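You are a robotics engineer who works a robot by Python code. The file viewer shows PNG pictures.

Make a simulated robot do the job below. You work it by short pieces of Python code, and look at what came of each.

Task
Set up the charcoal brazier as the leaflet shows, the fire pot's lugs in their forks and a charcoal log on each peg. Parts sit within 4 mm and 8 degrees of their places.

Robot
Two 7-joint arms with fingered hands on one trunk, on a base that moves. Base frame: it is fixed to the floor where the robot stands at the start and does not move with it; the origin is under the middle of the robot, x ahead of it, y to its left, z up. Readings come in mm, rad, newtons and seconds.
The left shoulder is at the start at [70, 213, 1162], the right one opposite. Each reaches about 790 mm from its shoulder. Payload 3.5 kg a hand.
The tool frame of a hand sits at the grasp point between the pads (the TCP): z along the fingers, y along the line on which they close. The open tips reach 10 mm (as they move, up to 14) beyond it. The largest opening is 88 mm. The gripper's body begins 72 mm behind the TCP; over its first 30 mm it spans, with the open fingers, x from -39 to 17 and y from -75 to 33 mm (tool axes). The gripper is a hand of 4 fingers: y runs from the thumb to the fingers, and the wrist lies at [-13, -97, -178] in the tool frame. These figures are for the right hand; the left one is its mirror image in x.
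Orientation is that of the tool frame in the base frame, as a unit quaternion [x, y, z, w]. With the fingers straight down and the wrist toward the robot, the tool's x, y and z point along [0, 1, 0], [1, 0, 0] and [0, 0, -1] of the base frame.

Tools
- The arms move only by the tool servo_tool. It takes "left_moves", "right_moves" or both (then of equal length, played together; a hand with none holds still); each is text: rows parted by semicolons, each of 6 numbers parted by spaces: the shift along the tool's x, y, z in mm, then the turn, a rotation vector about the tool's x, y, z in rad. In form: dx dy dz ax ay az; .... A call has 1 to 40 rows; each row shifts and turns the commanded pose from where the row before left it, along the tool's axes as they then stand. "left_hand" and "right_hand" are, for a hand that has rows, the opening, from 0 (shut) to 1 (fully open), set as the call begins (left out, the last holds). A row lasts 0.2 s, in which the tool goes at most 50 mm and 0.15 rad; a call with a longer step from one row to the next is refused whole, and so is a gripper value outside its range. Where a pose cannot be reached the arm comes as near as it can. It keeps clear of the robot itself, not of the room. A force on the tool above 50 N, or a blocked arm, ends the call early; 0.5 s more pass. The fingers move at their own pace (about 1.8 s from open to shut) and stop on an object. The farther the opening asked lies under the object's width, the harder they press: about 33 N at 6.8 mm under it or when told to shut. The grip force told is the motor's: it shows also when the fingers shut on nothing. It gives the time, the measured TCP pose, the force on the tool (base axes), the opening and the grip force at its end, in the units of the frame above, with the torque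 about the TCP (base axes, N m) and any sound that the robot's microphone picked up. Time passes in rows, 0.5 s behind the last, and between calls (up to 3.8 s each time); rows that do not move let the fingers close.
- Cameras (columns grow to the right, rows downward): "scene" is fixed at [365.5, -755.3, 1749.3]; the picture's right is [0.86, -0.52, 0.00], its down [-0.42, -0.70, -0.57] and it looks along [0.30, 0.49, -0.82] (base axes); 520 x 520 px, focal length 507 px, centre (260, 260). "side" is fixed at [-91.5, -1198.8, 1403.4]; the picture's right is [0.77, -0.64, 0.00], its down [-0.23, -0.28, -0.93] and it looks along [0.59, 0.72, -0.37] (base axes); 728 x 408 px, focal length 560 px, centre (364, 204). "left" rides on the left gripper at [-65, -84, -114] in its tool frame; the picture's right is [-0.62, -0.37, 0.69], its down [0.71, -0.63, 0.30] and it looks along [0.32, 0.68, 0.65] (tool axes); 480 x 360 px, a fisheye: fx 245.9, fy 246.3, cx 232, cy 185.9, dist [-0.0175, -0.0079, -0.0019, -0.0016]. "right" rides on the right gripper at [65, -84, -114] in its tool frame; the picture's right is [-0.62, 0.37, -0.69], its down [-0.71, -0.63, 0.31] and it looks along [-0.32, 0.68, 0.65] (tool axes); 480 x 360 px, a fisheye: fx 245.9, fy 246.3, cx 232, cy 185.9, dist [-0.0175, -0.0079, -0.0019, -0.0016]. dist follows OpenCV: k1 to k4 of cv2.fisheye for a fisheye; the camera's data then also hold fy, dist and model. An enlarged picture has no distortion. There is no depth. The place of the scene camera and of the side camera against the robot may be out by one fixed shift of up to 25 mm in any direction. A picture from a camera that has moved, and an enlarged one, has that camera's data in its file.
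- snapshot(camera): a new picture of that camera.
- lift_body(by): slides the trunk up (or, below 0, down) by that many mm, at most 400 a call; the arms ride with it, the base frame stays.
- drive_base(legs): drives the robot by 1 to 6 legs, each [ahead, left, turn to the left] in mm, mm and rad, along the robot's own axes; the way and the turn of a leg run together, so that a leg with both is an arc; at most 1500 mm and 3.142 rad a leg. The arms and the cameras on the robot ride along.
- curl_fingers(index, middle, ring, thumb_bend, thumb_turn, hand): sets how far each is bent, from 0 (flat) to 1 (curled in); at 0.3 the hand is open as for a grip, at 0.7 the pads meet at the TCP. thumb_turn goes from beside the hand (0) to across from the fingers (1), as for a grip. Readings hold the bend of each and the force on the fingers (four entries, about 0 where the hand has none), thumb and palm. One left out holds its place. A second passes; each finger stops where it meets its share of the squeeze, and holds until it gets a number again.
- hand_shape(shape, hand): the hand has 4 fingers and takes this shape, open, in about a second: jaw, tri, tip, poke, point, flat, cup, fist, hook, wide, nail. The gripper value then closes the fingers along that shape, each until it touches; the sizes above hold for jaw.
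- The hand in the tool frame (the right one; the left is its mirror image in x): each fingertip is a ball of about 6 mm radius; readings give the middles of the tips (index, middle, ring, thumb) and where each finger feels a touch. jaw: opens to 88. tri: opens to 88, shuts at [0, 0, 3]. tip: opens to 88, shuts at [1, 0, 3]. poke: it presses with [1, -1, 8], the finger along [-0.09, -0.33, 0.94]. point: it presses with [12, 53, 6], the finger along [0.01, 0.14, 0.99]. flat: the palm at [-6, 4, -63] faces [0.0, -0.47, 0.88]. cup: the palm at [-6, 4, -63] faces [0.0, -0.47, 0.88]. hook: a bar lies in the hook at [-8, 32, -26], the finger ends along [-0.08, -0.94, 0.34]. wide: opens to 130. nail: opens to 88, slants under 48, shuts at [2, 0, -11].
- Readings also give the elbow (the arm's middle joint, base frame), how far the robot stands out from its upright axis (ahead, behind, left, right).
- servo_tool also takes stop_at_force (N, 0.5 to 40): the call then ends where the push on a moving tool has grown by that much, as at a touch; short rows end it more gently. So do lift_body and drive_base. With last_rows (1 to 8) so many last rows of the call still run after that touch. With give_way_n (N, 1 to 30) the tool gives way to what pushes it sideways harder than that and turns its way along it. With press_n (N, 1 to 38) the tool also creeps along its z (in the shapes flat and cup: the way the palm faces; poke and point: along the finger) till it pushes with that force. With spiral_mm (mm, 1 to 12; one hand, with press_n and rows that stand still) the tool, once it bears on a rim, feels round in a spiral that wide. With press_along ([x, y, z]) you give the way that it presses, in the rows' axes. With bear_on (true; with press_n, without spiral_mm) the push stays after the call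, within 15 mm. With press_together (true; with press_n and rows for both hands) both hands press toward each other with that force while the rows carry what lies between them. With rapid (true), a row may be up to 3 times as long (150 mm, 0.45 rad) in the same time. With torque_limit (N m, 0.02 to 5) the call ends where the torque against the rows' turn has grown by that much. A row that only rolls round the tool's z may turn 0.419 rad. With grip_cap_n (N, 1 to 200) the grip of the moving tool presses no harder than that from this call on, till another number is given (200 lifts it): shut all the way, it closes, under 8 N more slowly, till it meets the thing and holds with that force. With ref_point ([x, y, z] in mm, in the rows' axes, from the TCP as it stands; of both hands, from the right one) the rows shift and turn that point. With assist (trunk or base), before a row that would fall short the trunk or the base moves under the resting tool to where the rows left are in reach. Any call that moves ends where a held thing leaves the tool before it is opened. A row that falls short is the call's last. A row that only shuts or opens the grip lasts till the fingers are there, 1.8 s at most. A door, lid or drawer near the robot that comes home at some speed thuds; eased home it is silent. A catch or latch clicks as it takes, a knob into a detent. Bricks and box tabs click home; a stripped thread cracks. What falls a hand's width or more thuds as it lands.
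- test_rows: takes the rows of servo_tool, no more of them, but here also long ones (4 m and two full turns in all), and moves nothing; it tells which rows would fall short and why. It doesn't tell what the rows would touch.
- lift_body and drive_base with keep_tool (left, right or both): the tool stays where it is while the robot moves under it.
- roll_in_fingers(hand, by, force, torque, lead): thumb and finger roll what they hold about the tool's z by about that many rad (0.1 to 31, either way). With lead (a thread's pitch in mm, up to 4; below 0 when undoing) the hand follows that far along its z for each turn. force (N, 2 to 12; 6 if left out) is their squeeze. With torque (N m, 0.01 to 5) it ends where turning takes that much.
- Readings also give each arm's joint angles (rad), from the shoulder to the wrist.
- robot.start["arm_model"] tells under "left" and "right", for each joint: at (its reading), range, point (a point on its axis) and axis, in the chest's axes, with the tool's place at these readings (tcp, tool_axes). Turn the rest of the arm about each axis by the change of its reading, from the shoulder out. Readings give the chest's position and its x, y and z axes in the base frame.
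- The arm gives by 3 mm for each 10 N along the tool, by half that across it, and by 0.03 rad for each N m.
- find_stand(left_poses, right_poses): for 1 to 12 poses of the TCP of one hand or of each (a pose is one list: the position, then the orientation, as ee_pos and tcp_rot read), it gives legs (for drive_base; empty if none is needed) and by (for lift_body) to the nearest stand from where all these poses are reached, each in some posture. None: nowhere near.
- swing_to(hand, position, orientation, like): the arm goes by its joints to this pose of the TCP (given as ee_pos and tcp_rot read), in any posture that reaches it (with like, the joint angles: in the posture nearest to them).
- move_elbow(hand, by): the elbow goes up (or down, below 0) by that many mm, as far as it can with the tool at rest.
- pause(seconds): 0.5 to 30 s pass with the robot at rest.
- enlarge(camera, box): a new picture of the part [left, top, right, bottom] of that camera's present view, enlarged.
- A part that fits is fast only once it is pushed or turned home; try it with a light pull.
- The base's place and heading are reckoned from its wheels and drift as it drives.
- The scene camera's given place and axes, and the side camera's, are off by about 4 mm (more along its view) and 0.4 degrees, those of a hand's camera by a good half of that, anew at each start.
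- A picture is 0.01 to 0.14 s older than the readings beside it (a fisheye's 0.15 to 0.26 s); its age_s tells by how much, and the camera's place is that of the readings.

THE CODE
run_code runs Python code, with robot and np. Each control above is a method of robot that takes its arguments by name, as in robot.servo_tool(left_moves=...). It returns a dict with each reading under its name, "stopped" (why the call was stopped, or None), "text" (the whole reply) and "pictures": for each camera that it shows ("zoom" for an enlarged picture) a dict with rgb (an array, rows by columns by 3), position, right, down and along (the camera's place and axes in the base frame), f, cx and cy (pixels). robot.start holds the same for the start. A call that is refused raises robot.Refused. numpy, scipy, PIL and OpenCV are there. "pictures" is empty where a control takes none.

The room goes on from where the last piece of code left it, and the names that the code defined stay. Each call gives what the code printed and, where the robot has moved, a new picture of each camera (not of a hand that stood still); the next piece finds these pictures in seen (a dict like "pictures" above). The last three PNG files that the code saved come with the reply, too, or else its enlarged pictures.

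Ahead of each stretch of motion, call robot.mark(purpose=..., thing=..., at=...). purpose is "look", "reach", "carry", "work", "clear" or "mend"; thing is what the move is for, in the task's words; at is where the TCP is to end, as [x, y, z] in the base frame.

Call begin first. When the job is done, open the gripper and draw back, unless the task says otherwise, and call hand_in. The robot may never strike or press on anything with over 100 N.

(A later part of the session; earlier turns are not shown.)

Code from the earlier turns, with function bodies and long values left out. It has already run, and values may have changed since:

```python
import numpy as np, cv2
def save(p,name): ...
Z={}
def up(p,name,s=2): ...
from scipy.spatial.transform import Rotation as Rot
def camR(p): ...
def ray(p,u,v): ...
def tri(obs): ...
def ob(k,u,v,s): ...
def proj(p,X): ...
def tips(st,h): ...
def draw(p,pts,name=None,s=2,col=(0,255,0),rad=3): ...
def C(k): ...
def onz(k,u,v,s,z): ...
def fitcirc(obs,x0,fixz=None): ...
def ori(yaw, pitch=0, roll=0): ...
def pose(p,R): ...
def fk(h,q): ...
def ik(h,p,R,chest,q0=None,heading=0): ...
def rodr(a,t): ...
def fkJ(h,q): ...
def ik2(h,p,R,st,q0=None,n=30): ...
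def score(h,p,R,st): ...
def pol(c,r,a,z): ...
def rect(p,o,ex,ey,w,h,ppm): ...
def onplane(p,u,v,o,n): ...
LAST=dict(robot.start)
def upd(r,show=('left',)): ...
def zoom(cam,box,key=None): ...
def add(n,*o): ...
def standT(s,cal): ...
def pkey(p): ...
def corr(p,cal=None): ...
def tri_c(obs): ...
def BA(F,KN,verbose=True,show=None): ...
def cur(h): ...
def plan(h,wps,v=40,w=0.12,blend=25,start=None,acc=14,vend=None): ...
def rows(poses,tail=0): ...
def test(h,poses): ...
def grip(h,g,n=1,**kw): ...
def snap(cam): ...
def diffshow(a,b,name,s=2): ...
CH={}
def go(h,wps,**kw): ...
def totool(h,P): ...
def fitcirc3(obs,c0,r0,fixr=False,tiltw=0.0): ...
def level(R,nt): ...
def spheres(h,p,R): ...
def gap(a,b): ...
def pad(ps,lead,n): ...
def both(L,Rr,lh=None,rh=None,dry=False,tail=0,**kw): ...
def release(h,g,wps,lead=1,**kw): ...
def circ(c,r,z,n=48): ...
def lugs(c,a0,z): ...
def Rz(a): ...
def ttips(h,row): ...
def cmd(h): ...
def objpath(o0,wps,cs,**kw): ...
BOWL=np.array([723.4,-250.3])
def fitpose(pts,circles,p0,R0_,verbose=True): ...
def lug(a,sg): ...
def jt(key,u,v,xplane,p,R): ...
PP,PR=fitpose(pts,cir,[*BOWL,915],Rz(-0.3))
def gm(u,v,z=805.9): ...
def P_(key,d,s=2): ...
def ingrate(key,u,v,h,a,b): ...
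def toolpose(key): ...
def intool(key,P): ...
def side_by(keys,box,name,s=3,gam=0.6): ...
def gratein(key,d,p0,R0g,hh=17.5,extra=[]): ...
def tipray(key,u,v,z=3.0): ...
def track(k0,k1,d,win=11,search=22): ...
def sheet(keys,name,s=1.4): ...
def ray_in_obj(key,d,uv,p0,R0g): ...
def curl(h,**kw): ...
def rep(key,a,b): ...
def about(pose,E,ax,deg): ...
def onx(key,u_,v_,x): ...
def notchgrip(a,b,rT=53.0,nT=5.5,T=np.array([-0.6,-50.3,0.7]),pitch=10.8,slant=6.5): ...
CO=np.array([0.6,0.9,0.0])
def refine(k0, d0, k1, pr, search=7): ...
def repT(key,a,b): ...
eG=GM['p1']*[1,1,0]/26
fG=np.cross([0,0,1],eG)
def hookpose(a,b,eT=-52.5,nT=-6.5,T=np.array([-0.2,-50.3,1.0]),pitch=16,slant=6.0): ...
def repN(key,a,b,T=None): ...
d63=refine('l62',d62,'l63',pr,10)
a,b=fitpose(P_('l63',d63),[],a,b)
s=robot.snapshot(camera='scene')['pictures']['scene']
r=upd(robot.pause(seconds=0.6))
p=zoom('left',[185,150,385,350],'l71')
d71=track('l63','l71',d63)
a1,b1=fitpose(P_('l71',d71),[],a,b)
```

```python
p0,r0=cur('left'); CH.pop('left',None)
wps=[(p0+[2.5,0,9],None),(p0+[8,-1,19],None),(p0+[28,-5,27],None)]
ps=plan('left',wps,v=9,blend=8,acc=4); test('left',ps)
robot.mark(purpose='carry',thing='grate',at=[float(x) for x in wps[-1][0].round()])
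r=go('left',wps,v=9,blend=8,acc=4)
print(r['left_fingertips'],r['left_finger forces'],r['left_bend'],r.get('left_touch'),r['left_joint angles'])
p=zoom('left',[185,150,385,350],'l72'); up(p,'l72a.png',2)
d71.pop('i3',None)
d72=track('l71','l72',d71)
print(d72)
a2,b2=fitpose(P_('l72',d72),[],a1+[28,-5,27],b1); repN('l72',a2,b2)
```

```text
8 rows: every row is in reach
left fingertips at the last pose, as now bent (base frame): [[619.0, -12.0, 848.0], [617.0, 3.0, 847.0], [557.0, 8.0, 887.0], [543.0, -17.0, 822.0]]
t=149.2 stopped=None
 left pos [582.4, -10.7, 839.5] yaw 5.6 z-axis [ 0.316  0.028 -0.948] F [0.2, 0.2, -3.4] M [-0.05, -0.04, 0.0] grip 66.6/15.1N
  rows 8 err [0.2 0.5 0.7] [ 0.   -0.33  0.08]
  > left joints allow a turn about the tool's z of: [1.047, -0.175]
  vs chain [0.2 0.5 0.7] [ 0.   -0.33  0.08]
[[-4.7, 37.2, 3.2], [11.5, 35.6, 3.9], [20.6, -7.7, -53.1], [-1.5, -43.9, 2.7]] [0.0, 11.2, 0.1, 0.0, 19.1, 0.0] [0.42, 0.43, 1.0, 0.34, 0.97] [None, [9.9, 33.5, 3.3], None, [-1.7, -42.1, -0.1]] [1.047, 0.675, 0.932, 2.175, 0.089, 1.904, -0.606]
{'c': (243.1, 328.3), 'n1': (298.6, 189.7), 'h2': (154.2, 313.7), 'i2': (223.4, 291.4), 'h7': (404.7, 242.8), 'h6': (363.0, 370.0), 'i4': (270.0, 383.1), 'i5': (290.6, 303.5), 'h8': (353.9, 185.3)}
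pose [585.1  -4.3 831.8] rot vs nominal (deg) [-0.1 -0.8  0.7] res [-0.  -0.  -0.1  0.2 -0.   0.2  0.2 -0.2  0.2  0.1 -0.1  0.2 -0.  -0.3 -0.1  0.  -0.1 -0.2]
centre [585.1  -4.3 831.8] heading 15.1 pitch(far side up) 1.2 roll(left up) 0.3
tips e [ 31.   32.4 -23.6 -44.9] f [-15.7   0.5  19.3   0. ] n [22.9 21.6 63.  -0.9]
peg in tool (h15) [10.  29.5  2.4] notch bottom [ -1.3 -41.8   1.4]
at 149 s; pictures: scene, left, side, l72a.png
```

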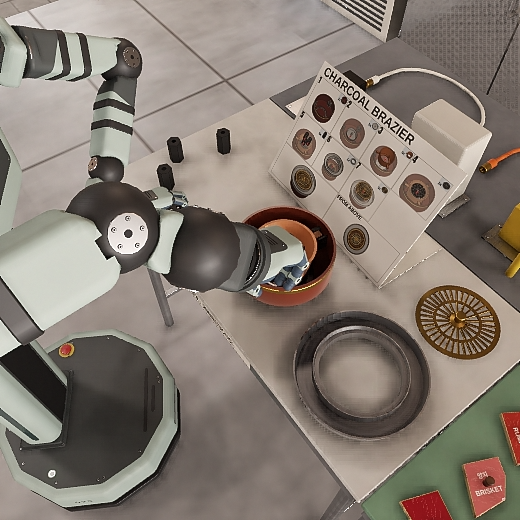

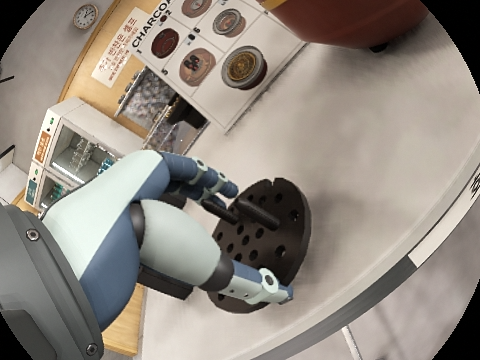

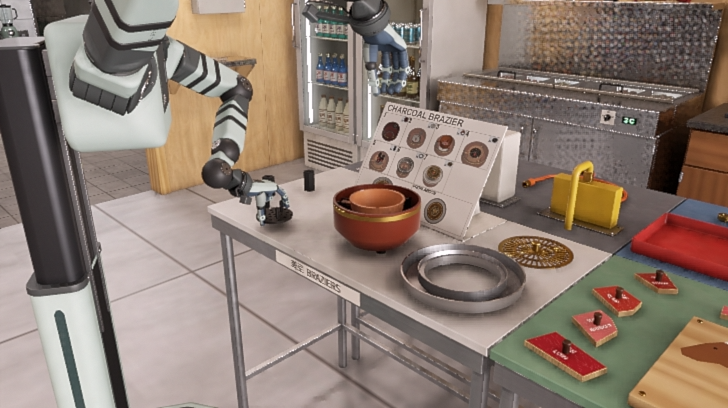

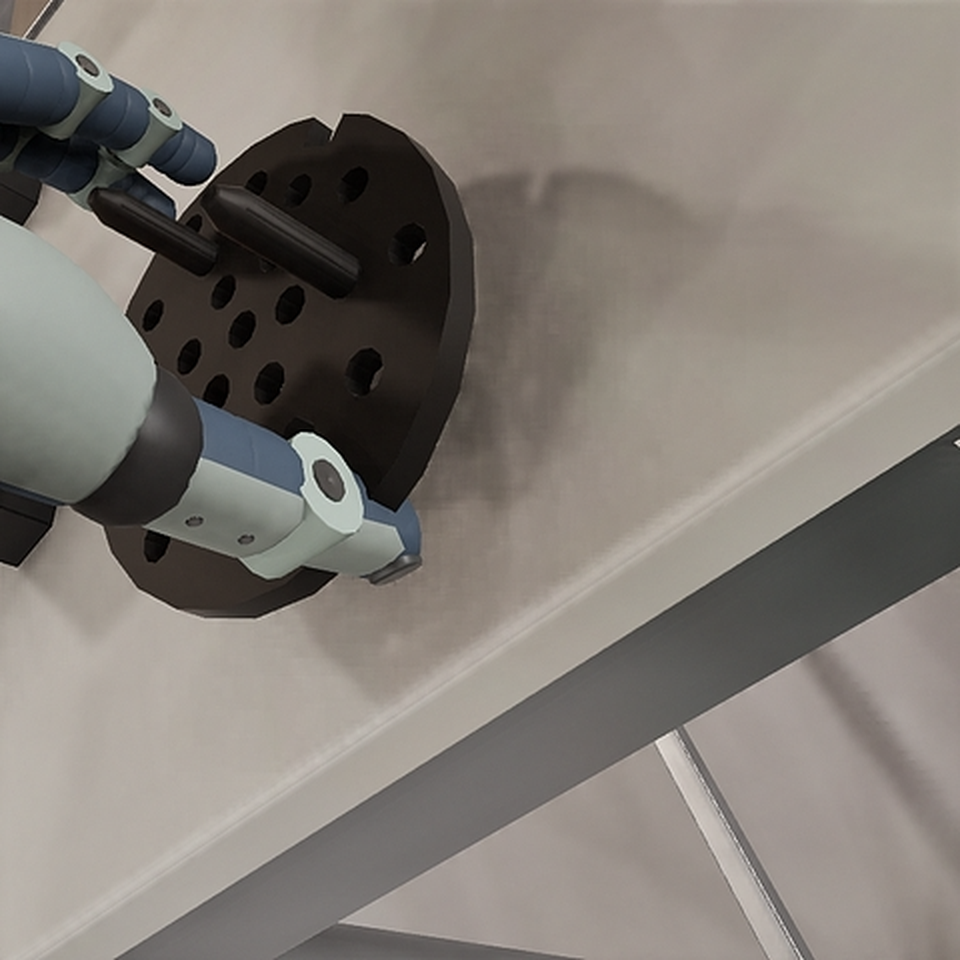

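```python
print(eG,fG,PP,BOWL)
MG=Rot.from_matrix(np.c_[eG,fG,[0,0,1]])   # (e,f,n) -> grate model axes
def gR(head,tilt,roll=0): # tilt>0: far (peg) side low
    return Rot.from_euler('z',head,degrees=True)*Rot.from_euler('y',tilt,degrees=True)*Rot.from_euler('x',roll,degrees=True)*MG.inv()
HD=-60.8; eP=np.array([np.cos(np.radians(HD)),np.sin(np.radians(HD)),0]); fP=np.array([-eP[1],eP[0],0])
def gpose(rlow,zlow,tilt,df=0,head=HD):
    R=gR(head,tilt); low=np.array([PP[0],PP[1],zlow])+eP*rlow+fP*df
    return low-R.apply(48.5*eG+[0,0,-6]),R
tp=toolpose('l72'); print(tp[0],cur('left')[0])
G3=gpose(46.5,926,18); print(G3[0])
wps=[(np.array([612,-52,912.]),gR(-6,0)),(np.array([664,-146,956.]),gR(-37,5)),G3]
ps=objpath((a2,b2),wps,[tp],v=24,w=0.075,blend=50,acc=6)[0]
gs=plan('left',wps,start=(a2,b2),v=24,w=0.075,blend=50,acc=6)
th=np.radians(np.arange(0,360,10)); rim=np.c_[49*np.cos(th),49*np.sin(th),-6+0*th]; rim=np.r_[rim,[-46*eG+[0,0,-17]]]
def clear(g):
    P=g[0]+g[1].apply(rim); r_=np.hypot(P[:,0]-BOWL[0],P[:,1]-BOWL[1]); return np.hypot(np.maximum(r_-105,0),np.maximum(P[:,2]-915.6,0)).min()
print([round(clear(g),1) for g in gs]); test('left',ps)
G4=gpose(46.5,859,18)
ps2=objpath((a2,b2),wps+[G4],[tp],v=40,w=0.12,blend=10)[0]; test('left',ps2); print(ps[-1][0],ps2[-1][0],ps2[-1][1].as_matrix().round(3))
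q0=np.array(LAST['left_joint angles'])
for p_,R_ in ps[::4]+[ps[-1],ps2[-1]]:
    q0,e_,mg,P=ik2('left',p_,R_,(191.4,-42.9,1261.3,-25.3),q0); print(p_.round(),q0.round(2),round(e_,1),round(mg,2),P[3].round())
```

```text
[0.5       0.8660254 0.       ] [-0.8660254  0.5        0.       ] [ 723.57718122 -250.8778704   915.58836656] [ 723.4 -250.3]
[583.02440614  -9.7908483  840.73107024] [582.4 -10.7 839.5]
[ 724.66406469 -252.82261939  946.69366332]
[np.float64(128.4), np.float64(126.7), np.float64(122.2), np.float64(115.1), np.float64(105.4), np.float64(94.4), np.float64(83.1), np.float64(71.1), np.float64(57.5), np.float64(43.6), np.float64(30.0), np.float64(19.4), np.float64(17.7), np.float64(22.5), np.float64(26.0), np.float64(26.6), np.float64(24.6), np.float64(21.7), np.float64(18.7), np.float64(16.1), np.float64(14.1), np.float64(12.4), np.float64(11.3), np.float64(10.5), np.float64(10.2)]
24 rows: every row is in reach
left fingertips at the last pose, as now bent (base frame): [[728.0, -293.0, 952.0], [742.0, -286.0, 950.0], [740.0, -241.0, 1007.0], [702.0, -216.0, 952.0]]
17 rows: every row is in reach
left fingertips at the last pose, as now bent (base frame): [[728.0, -293.0, 885.0], [742.0, -286.0, 883.0], [740.0, -241.0, 940.0], [703.0, -215.0, 885.0]]
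[ 720.44847055 -254.89605053  956.29835419] [ 720.44847055 -254.89605053  889.29835419] [[ 0.936  0.347 -0.056]
 [ 0.347 -0.938 -0.014]
 [-0.058 -0.006 -0.998]]
[583. -10. 841.] [ 1.01  0.7   1.    2.17  0.16  1.9  -0.59] 0.0 0.1 [ 593.  192. 1120.]
[594. -29. 874.] [ 1.14  0.74  0.97  2.28  0.21  1.82 -0.67] 0.0 0.19 [ 607.  197. 1150.]
[616. -70. 927.] [ 1.34  0.85  1.04  2.38  0.29  1.52 -0.88] 0.0 0.13 [ 615.  220. 1199.]
[ 643. -119.  951.] [ 1.79  0.67  0.76  2.29  0.37  1.07 -0.69] 0.0 0.22 [ 633.  170. 1295.]
[ 675. -176.  963.] [ 1.86  0.61  0.8   2.03  0.31  0.59 -0.92] 0.0 0.48 [ 633.  152. 1315.]
[ 708. -234.  958.] [ 1.81  0.42  0.87  1.63  0.35  0.12 -1.04] 0.0 0.82 [ 634.   95. 1309.]
[ 720. -255.  956.] [ 1.77  0.33  0.89  1.45  0.37 -0.05 -1.1 ] 0.0 0.74 [ 632.   68. 1302.]
[ 720. -255.  956.] [ 1.77  0.33  0.89  1.45  0.37 -0.05 -1.1 ] 0.0 0.74 [ 632.   69. 1302.]
[ 720. -255.  889.] [ 1.62  0.28  0.84  1.32  0.26 -0.03 -1.16] 0.0 0.68 [ 631.   53. 1256.]
at 149 s; pictures: scene, side
```

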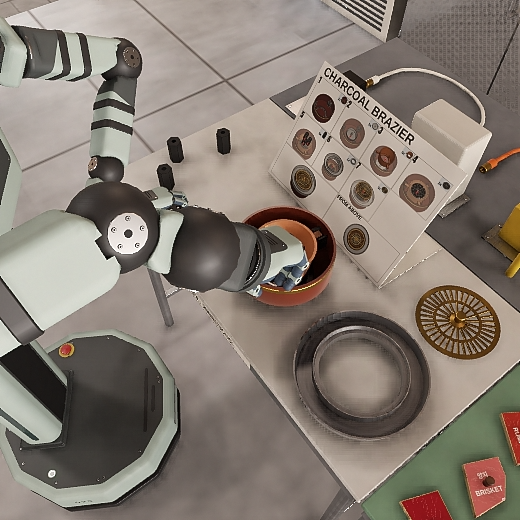

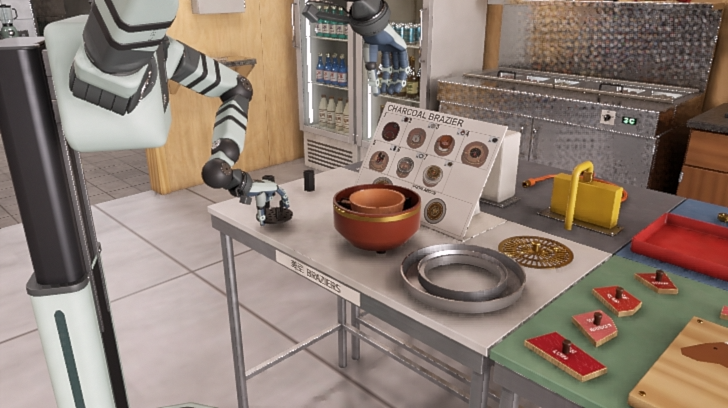

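```python
p=zoom('left',[185,150,385,350],'l73'); d73=track('l72','l73',d72); dd=np.array([np.subtract(d73[k],d72[k]) for k in d72]); print('creep px',dd.mean(0))
assert np.abs(dd.mean(0)).max()<2.5
robot.mark(purpose='carry',thing='grate',at=[720,-256,955])
r=upd(robot.servo_tool(left_moves=rows(ps))); CH.pop('left',None)
print(r['left_fingertips'],r['left_finger forces'],r['left_bend'],r.get('left_touch'),r['left_joint angles'])
for l in r['text'].split('\n'):
    if not any(l.startswith(x) for x in ('left_','right_','clock','trunk','robot x','stands out','chest','at ')): print('  >',l)
p=zoom('left',[185,150,385,350],'l74'); up(p,'l74a.png',2)
d74=track('l73','l74',d73); print(d74)
a3,b3=fitpose(P_('l74',d74),[],G3[0],G3[1]); repN('l74',a3,b3)
p=zoom('left',[160,90,430,360],'l74w'); up(p,'l74w.png',2)
```

```text
creep px [0.02222222 0.02222222]
t=154.5 stopped=None
 left pos [720.3, -257.2, 954.3] yaw -70.0 z-axis [-0.053 -0.011 -0.999] F [-0.2, -0.3, -3.6] M [0.02, -0.02, 0.01] grip 66.0/16.0N
[[-4.7, 37.2, 3.2], [11.5, 35.6, 3.9], [20.6, -7.7, -53.1], [-1.5, -43.9, 2.7]] [0.0, 11.5, 0.0, 0.1, 19.8, 0.1] [0.42, 0.43, 1.0, 0.34, 0.97] [None, [9.8, 33.0, 2.7], None, [-2.1, -41.7, 0.4]] [1.412, 0.454, 1.559, 1.391, 0.813, 0.148, -1.494]
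  > left joints allow a turn about the tool's z of: [1.222, -1.745]
{'c': (243.9, 326.9), 'n1': (297.7, 187.3), 'h2': (154.7, 312.3), 'i2': (223.7, 290.2), 'h7': (405.1, 241.4), 'h6': (364.3, 368.2), 'i4': (271.0, 381.9), 'i5': (291.4, 302.3), 'h8': (351.7, 184.3)}
pose [ 724.7 -255.2  944. ] rot vs nominal (deg) [-1.   0.  -0.1] res [-0.   0.  -0.1  0.3 -0.1  0.2  0.2 -0.2  0.1  0.1 -0.1  0.3  0.1 -0.3 -0.2 -0.   0.1 -0.4]
centre [ 724.7 -255.2  944. ] heading -61.1 pitch(far side up) -17.1 roll(left up) -0.5
tips e [ 30.6  32.  -23.5 -45.6] f [-15.8   0.4  18.8   0.1] n [22.8 21.7 63.9  0.1]
peg in tool (h15) [10.2 29.9  2.6] notch bottom [ -1.2 -41.4   2.5]
at 154 s; pictures: scene, left, side, l74a.png, l74w.png
```

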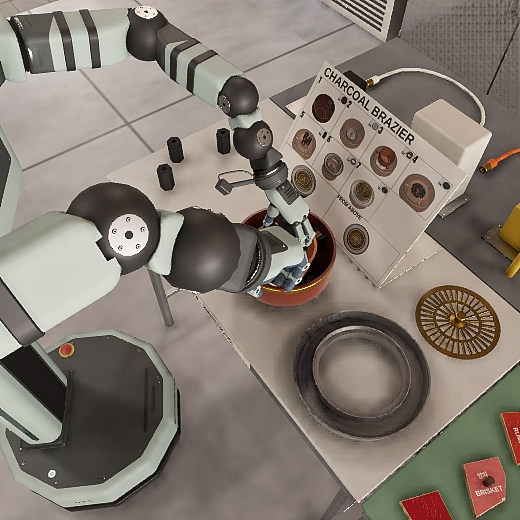

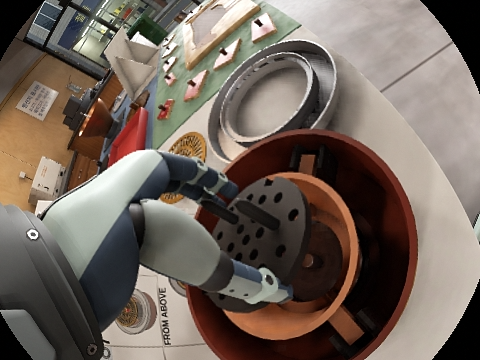

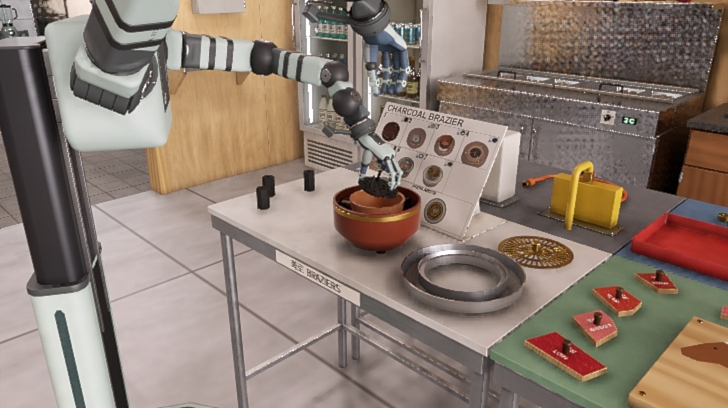

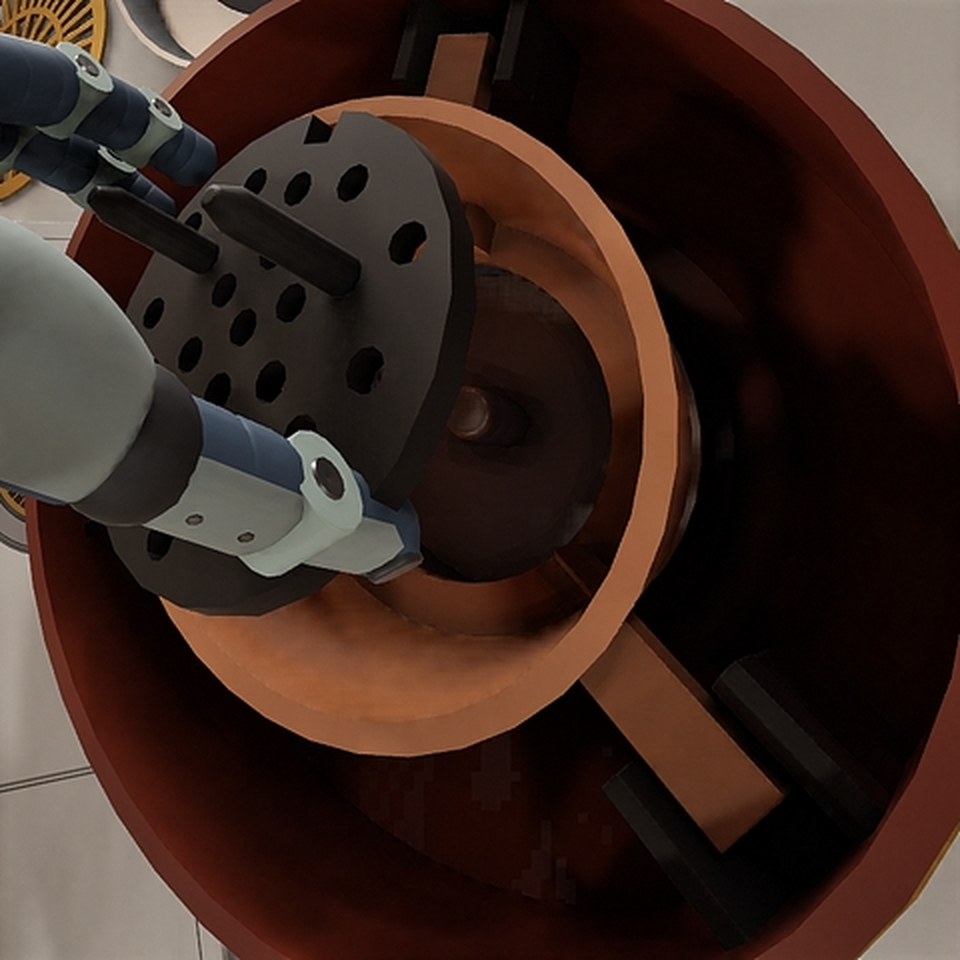

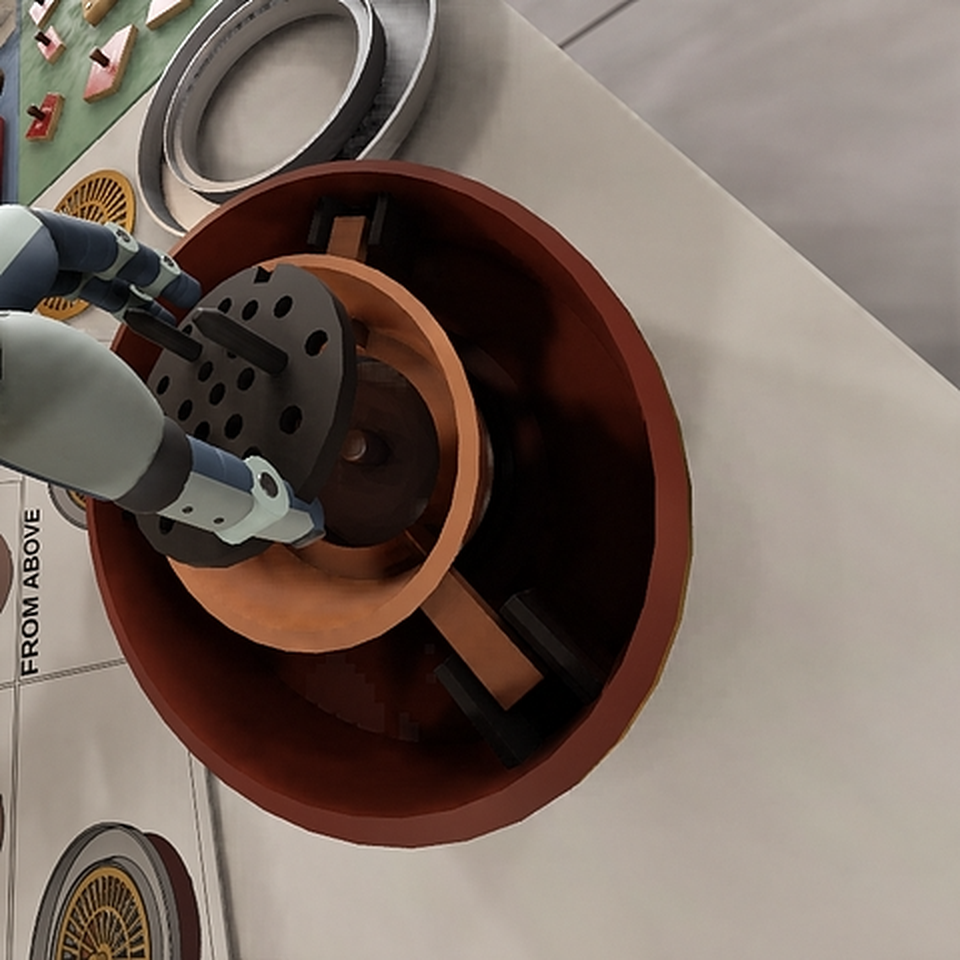

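```python
def bright(p,g=0.6):
    q=dict(p); q['rgb']=(255*(p['rgb']/255.)**g).astype(np.uint8); return q
def ring_(c,R,z,n=48): t=np.linspace(0,2*np.pi,n,endpoint=False); return np.c_[c[0]+R*np.cos(t),c[1]+R*np.sin(t),z+0*t]
pts=np.r_[ring_(PP,60.3,915.6),ring_(PP,39,859),ring_(PP,51,859)]
for k in range(3):
    A_=np.radians(-0.8+120*k); u=np.array([np.cos(A_),np.sin(A_),0])
    pts=np.r_[pts,[np.array([PP[0],PP[1],z])+u*r_ for r_,z in ((44,859),(44,873),(53,873))]]
draw(bright(C('l74')),pts,'l74o.png',2)
p=zoom('left',[265,180,335,250],'l74r1'); up(bright(p,0.5),'l74r1.png',2)
p=zoom('left',[265,240,335,310],'l74r2'); up(bright(p,0.5),'l74r2.png',2)
```

```text
at 154 s; pictures: l74o.png, l74r1.png, l74r2.png
```

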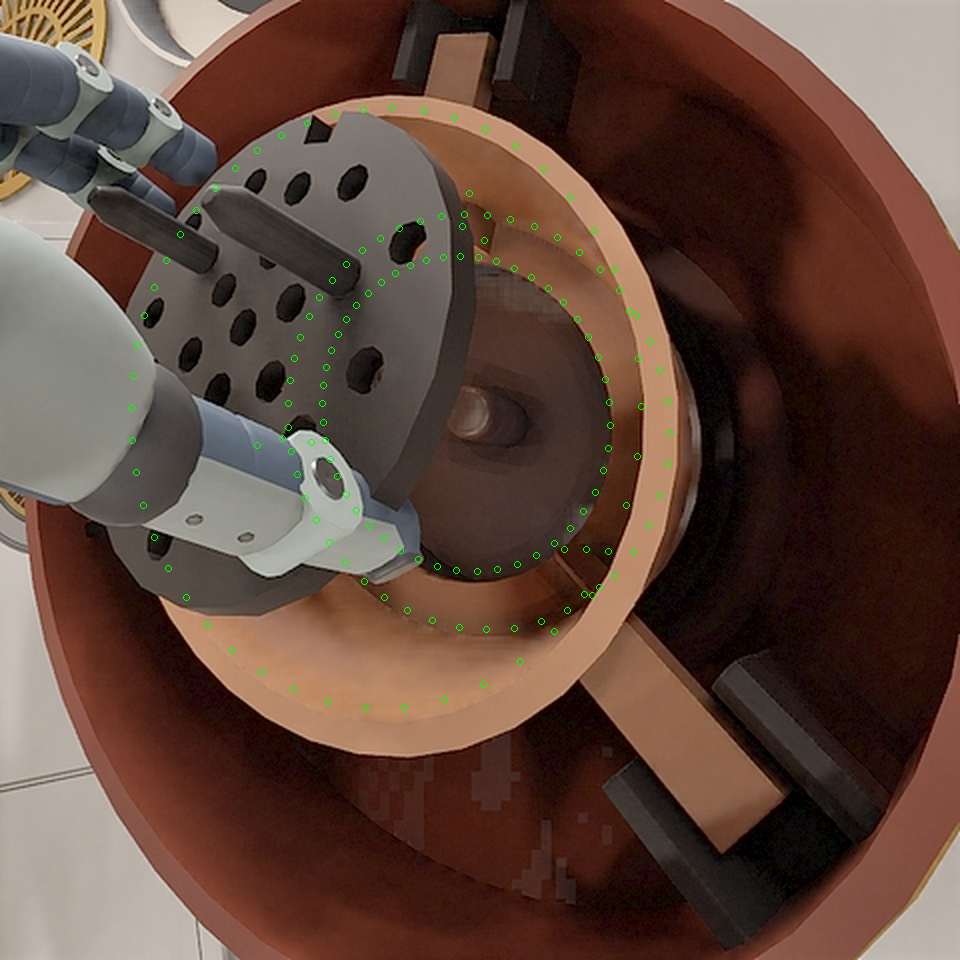

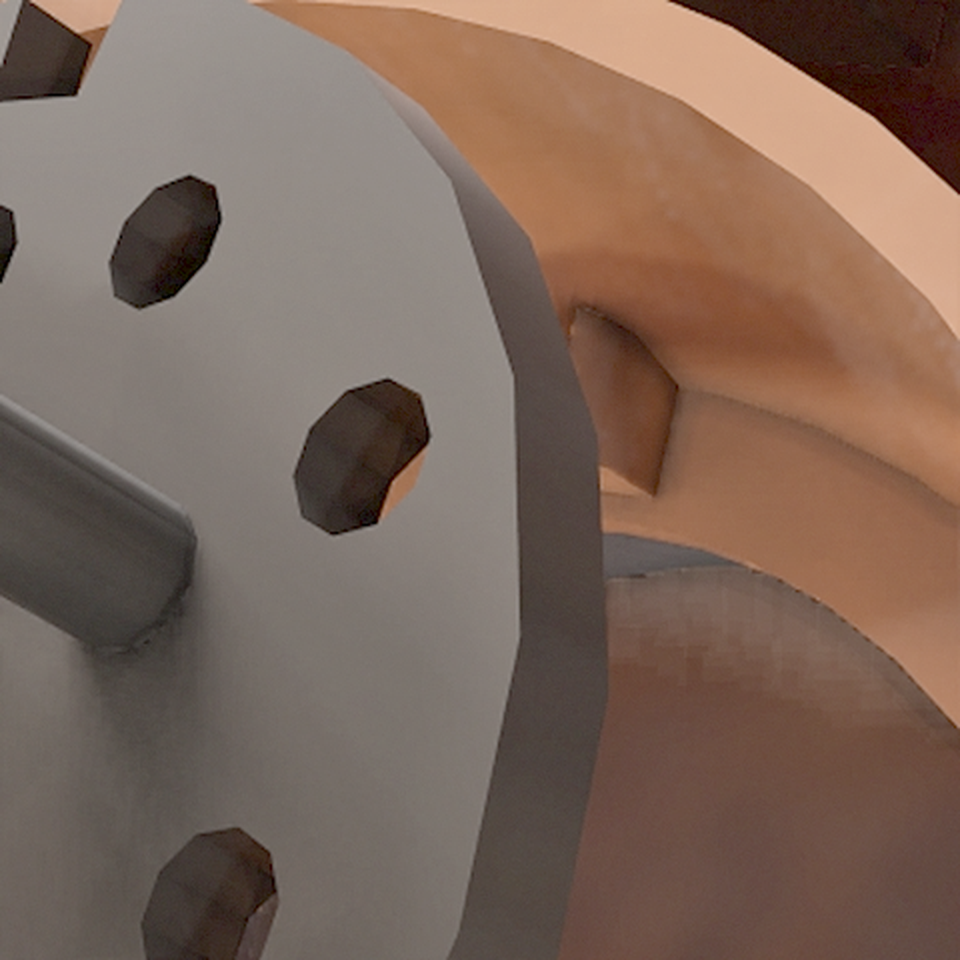

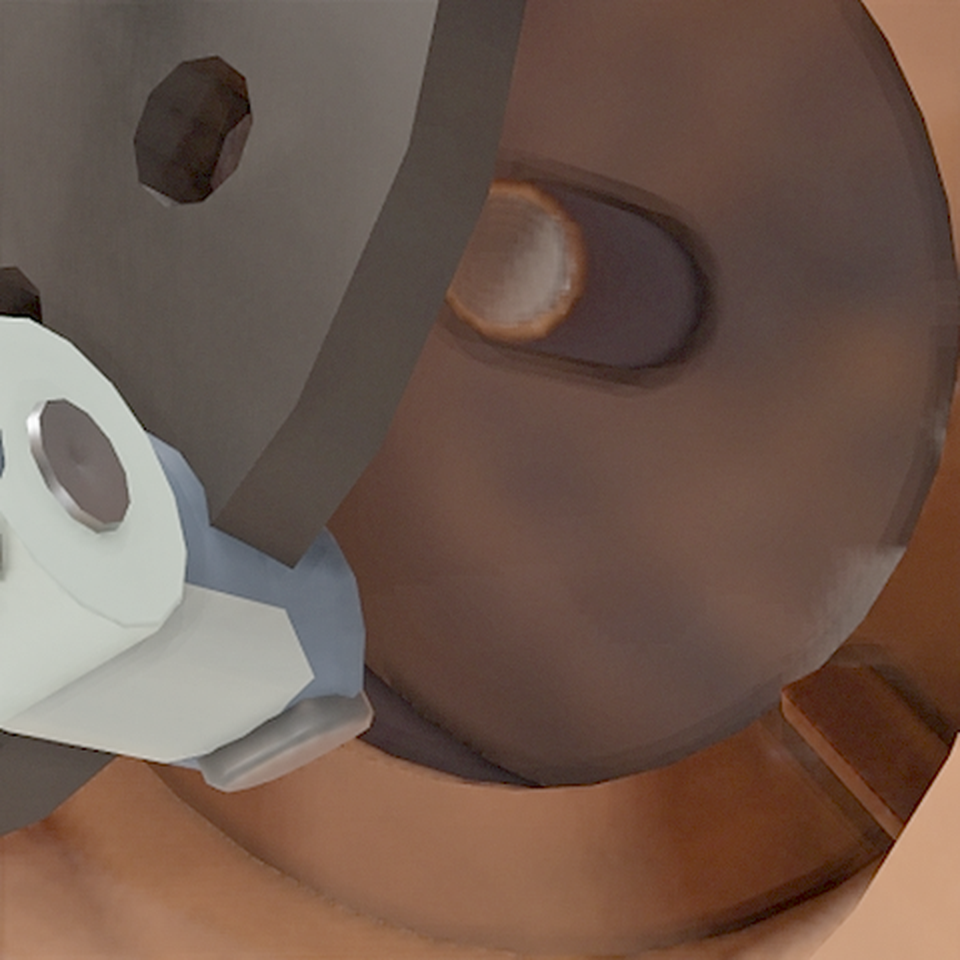

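```python
inn=[(395,114),(440,119),(490,136),(545,178),(588,225),(622,295),(640,375),(643,440),(634,515),(605,590),(560,645),(500,690),(430,717),(370,720)]
out=[(380,95),(430,97),(500,116),(570,165),(630,240),(667,325),(680,420),(668,520),(634,610),(580,682),(500,737),(410,757),(320,742),(240,700),(185,645),(160,600)]
led=[(480,262),(520,272),(570,310),(600,365),(611,425),(603,485),(570,540),(520,574),(470,582),(425,570)]
for nm,pp,z,R_ in (('in',inn,915.6,60),('out',out,915.6,66),('led',led,859,39)):
    print(nm,fitcirc([('l74',2,pp)],[PP[0],PP[1],z,R_],fixz=z))
l1=[(605,532),(700,545),(800,588),(880,648),(958,728)]; l2=[(862,2),(930,130),(957,270),(945,420),(905,545),(830,660),(700,750),(560,787),(450,772),(370,745)]
print('ledge',fitcirc([('l74r1',2,l1),('l74r2',2,l2)],[PP[0],PP[1],859,39],fixz=859))
o1=[(680,386),(800,420),(900,468),(958,503)]; o2=[(150,770),(240,855),(350,918),(470,950),(640,953),(760,925),(860,870)]
print('ledge outer',fitcirc([('l74r1',2,o1),('l74r2',2,o2)],[PP[0],PP[1],859,51],fixz=859))
for k,u,v,z in (('l74r1',655,495,859),('l74r1',680,386,859),('l74r1',578,305,873),('l74r2',785,700,873),('l74r2',895,835,873),('l74r2',870,668,859),('l74r2',958,732,859)):
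    P=onz(k,u,v,2,z); print(k,P.round(1))
# grate's outline in the same pictures
for k,u,v,n in (('l74r1',78,95,0),('l74r1',452,182,0),('l74r1',514,375,0),('l74r1',520,635,0),('l74r2',407,155,0),('l74r2',295,410,0),('l74r2',212,523,0)):
    p=C(k); d=ray(p,u/2,v/2); o=p['position']; nn=b3.apply([0,0,1]); P=o+d*((a3-o)@nn)/(d@nn); g=b3.inv().apply(P-a3); print(k,g.round(1),np.hypot(*g[:2]).round(1))
```

```text
in (array([ 723.8, -249.1,  915.6,   60.4]), np.float64(0.7))
out (array([ 723.8, -248.8,  915.6,   65.3]), np.float64(0.4))
led (array([ 724.2, -249.6,  859. ,   39.6]), np.float64(0.4))
ledge (array([ 724. , -249.3,  859. ,   39.2]), np.float64(0.4))
ledge outer (array([ 724.9, -249.6,  859. ,   51.1]), np.float64(0.4))
l74r1 [ 701.  -284.7  859. ]
l74r1 [ 696.5 -292.   859. ]
l74r1 [ 697.4 -294.7  873. ]
l74r2 [ 704.2 -211.9  873. ]
l74r2 [ 699.9 -203.2  873. ]
l74r2 [ 702.4 -213.8  859. ]
l74r2 [ 697.9 -208.9  859. ]
l74r1 [40.7 -4.2 -0. ] 40.9
l74r1 [ 34.2 -34.7  -0. ] 48.8
l74r1 [ 24.4 -42.3   0. ] 48.8
l74r1 [ 12.5 -47.1  -0. ] 48.7
l74r2 [ -0.5 -48.7   0. ] 48.7
l74r2 [-13. -47.   0.] 48.7
l74r2 [-19.  -44.3  -0. ] 48.2
at 154 s; pictures: none, as the robot has not moved
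```

```python
PP0=PP.copy(); PP=np.array([724.0,-249.2,915.6]); HD=-60.5
eP=np.array([np.cos(np.radians(HD)),np.sin(np.radians(HD)),0]); fP=np.array([-eP[1],eP[0],0])
tp=toolpose('l74')
wps=[gpose(46.5,900,19,head=HD),gpose(46.5,870,20,head=HD)]
ps=objpath((a3,b3),wps,[tp],v=14,w=0.04,blend=20,acc=5)[0]; test('left',ps)
robot.mark(purpose='carry',thing='grate',at=[float(x) for x in (ps[-1][0]-CO).round()])
r=upd(robot.servo_tool(left_moves=rows(ps)))
print(r['left_fingertips'],r['left_finger forces'],r['left_bend'],r.get('left_touch'),r['left_joint angles'])
p=zoom('left',[185,150,385,350],'l75'); up(bright(p,0.7),'l75a.png',2)
d75=track('l74','l75',d74); print(d75)
a4,b4=fitpose(P_('l75',d75),[],*wps[-1]); repN('l75',a4,b4); print(wps[-1][0])
def potpts(c,ang=-0.4):
    pts=np.r_[ring_(c,60.3,915.6),ring_(c,65.3,915.6),ring_(c,51,859)]
    for k in range(3):
        pts=np.r_[pts,[pol(c,r_,ang+120*k,z) for r_,z in ((42,859),(42,873),(53,873))]]
    return pts
p=zoom('left',[160,110,410,360],'l75w'); draw(bright(C('l75w'),0.7),potpts(PP),'l75o.png',2)
```

```text
8 rows: every row is in reach
left fingertips at the last pose, as now bent (base frame): [[729.0, -290.0, 898.0], [743.0, -283.0, 897.0], [741.0, -240.0, 955.0], [703.0, -213.0, 903.0]]
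t=157.0 stopped=None
 left pos [720.5, -254.4, 903.4] yaw -69.4 z-axis [-0.067  0.033 -0.997] F [-0.6, 0.8, -2.7] M [-0.02, 0.02, 0.01] grip 66.0/16.1N
[[-4.7, 37.2, 3.2], [11.5, 35.6, 3.9], [20.6, -7.7, -53.1], [-1.5, -43.9, 2.7]] [0.0, 11.6, 0.0, 0.0, 19.9, 0.1] [0.42, 0.43, 1.0, 0.34, 0.97] [None, [10.5, 32.7, 3.0], None, [-1.6, -42.1, 0.3]] [1.354, 0.398, 1.484, 1.281, 0.747, 0.136, -1.534]
{'c': (243.9, 326.8), 'n1': (297.6, 187.6), 'h2': (191.7, 353.9), 'i2': (243.4, 327.8), 'h7': (405.2, 241.3), 'h6': (364.5, 367.7), 'i4': (271.0, 381.7), 'i5': (292.0, 302.8), 'h8': (351.6, 184.3)}
pose [ 718.6 -244.   900.8] rot vs nominal (deg) [6.6 9.  5.7] res [ 1.9  3.7  1.5  1.8 -2.3 -0.6 -0.6 -3.  -1.2 -2.7 -1.1 -0.3  0.7  2.4  0.5  1.5  0.1 -1.3]
centre [ 718.6 -244.   900.8] heading -56.8 pitch(far side up) -30.3 roll(left up) -4.0
tips e [ 38.5  40.9 -20.3 -31.4] f [-17.7  -1.6  16.4   6. ] n [24.1 25.1 58.9 -9.5]
peg in tool (h15) [ 9.3 20.6  0.7] notch bottom [ -8.4 -48.2 -12.2]
[ 725.4659591  -251.79107393  892.22613268]
at 157 s; pictures: scene, left, side, l75a.png, l75o.png
```

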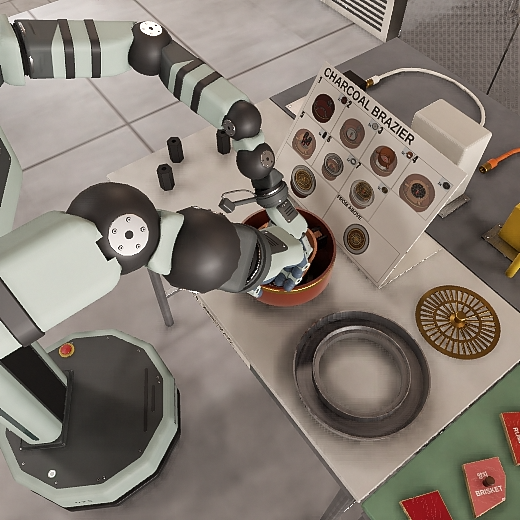

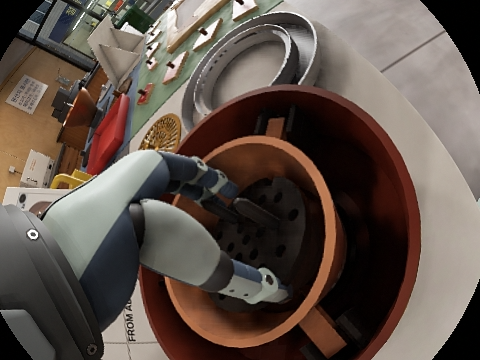

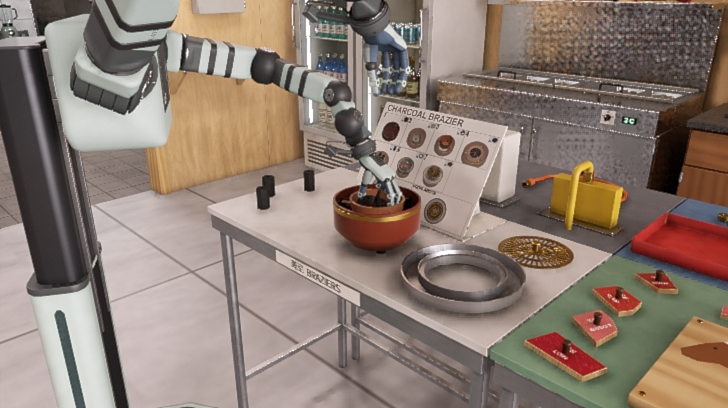

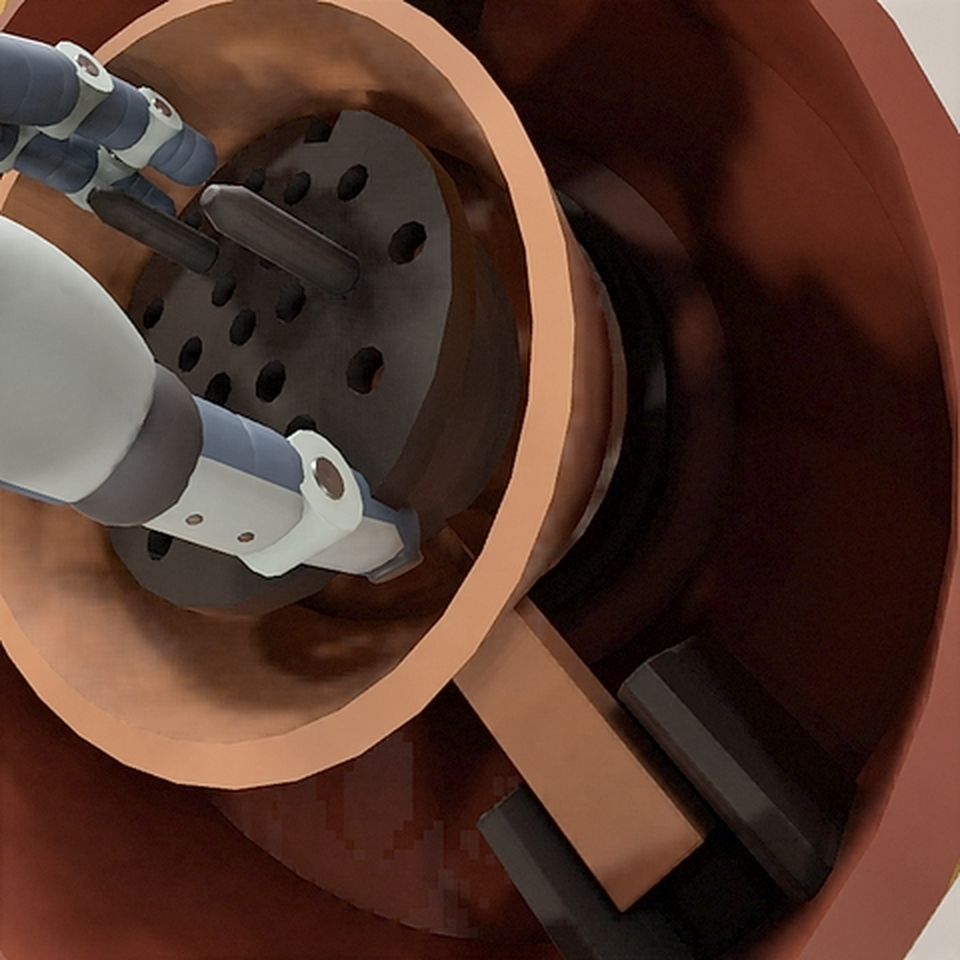

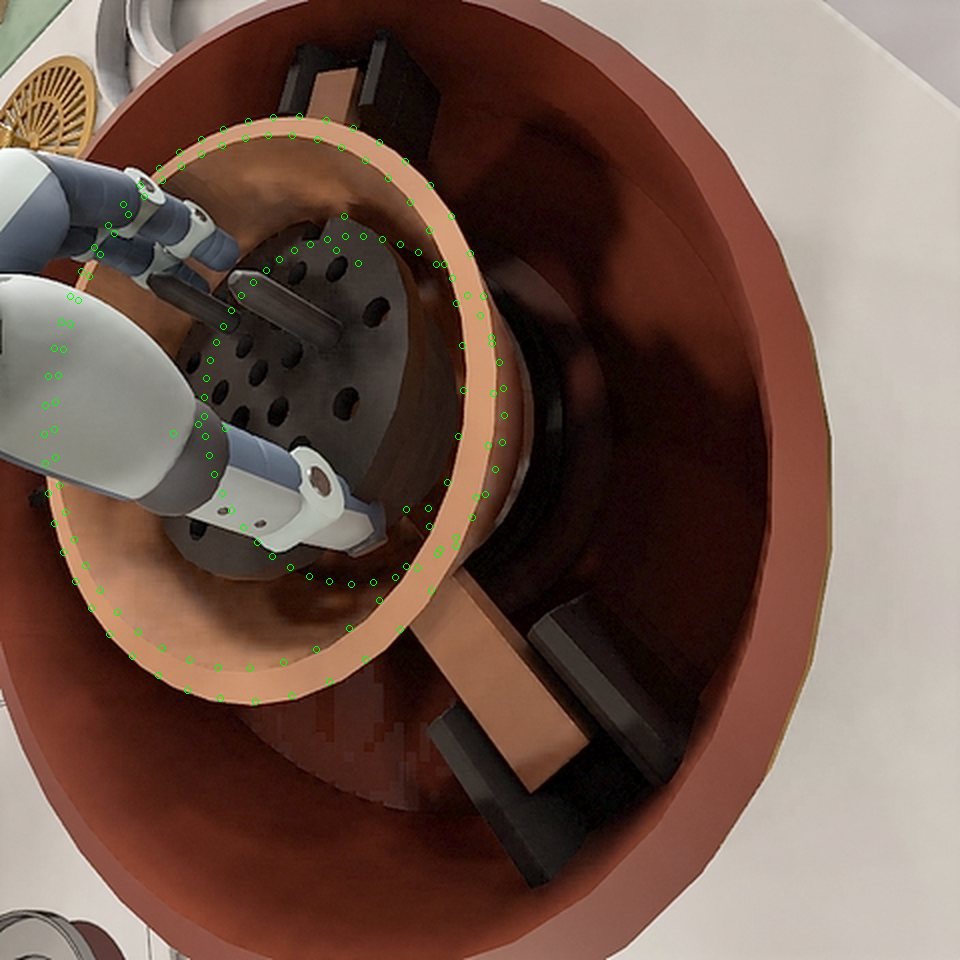

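```python
d75['h2']=(154.9,312.0); d75['i2']=(223.9,290.0)
a4,b4=fitpose(P_('l75',d75),[],*wps[-1]); repN('l75',a4,b4); print(wps[-1][0])
out=[(440,20),(500,88),(550,185),(575,300),(570,410),(545,530),(500,625),(455,680),(350,760),(240,790),(160,778),(70,722),(0,620),(100,45),(160,5)]
print(fitcirc([('l75',2,out)],[PP[0],PP[1],915.6,65.3],fixz=915.6))
p=zoom('left',[245,160,295,210],'l75r1'); up(bright(p,0.45),'l75r1.png',2)
p=zoom('left',[262,240,322,300],'l75r2'); up(bright(p,0.45),'l75r2.png',2)
```

```text
pose [ 725.6 -251.2  892.6] rot vs nominal (deg) [-0.1 -0.2  0.2] res [ 0.  -0.  -0.1  0.2 -0.1  0.2  0.2 -0.2  0.   0.2 -0.1  0.3  0.1 -0.3 -0.2 -0.1  0.1 -0.3]
centre [ 725.6 -251.2  892.6] heading -60.3 pitch(far side up) -19.8 roll(left up) 0.1
tips e [ 30.4  31.8 -23.7 -45.9] f [-15.9   0.3  18.7   0.1] n [22.9 21.8 64.2  0.3]
peg in tool (h15) [10.3 30.   2.8] notch bottom [ -1.2 -41.2   2.8]
[ 725.4659591  -251.79107393  892.22613268]
(array([ 723.2, -249. ,  915.6,   65.3]), np.float64(1.4))
at 157 s; pictures: l75r1.png, l75r2.png
```

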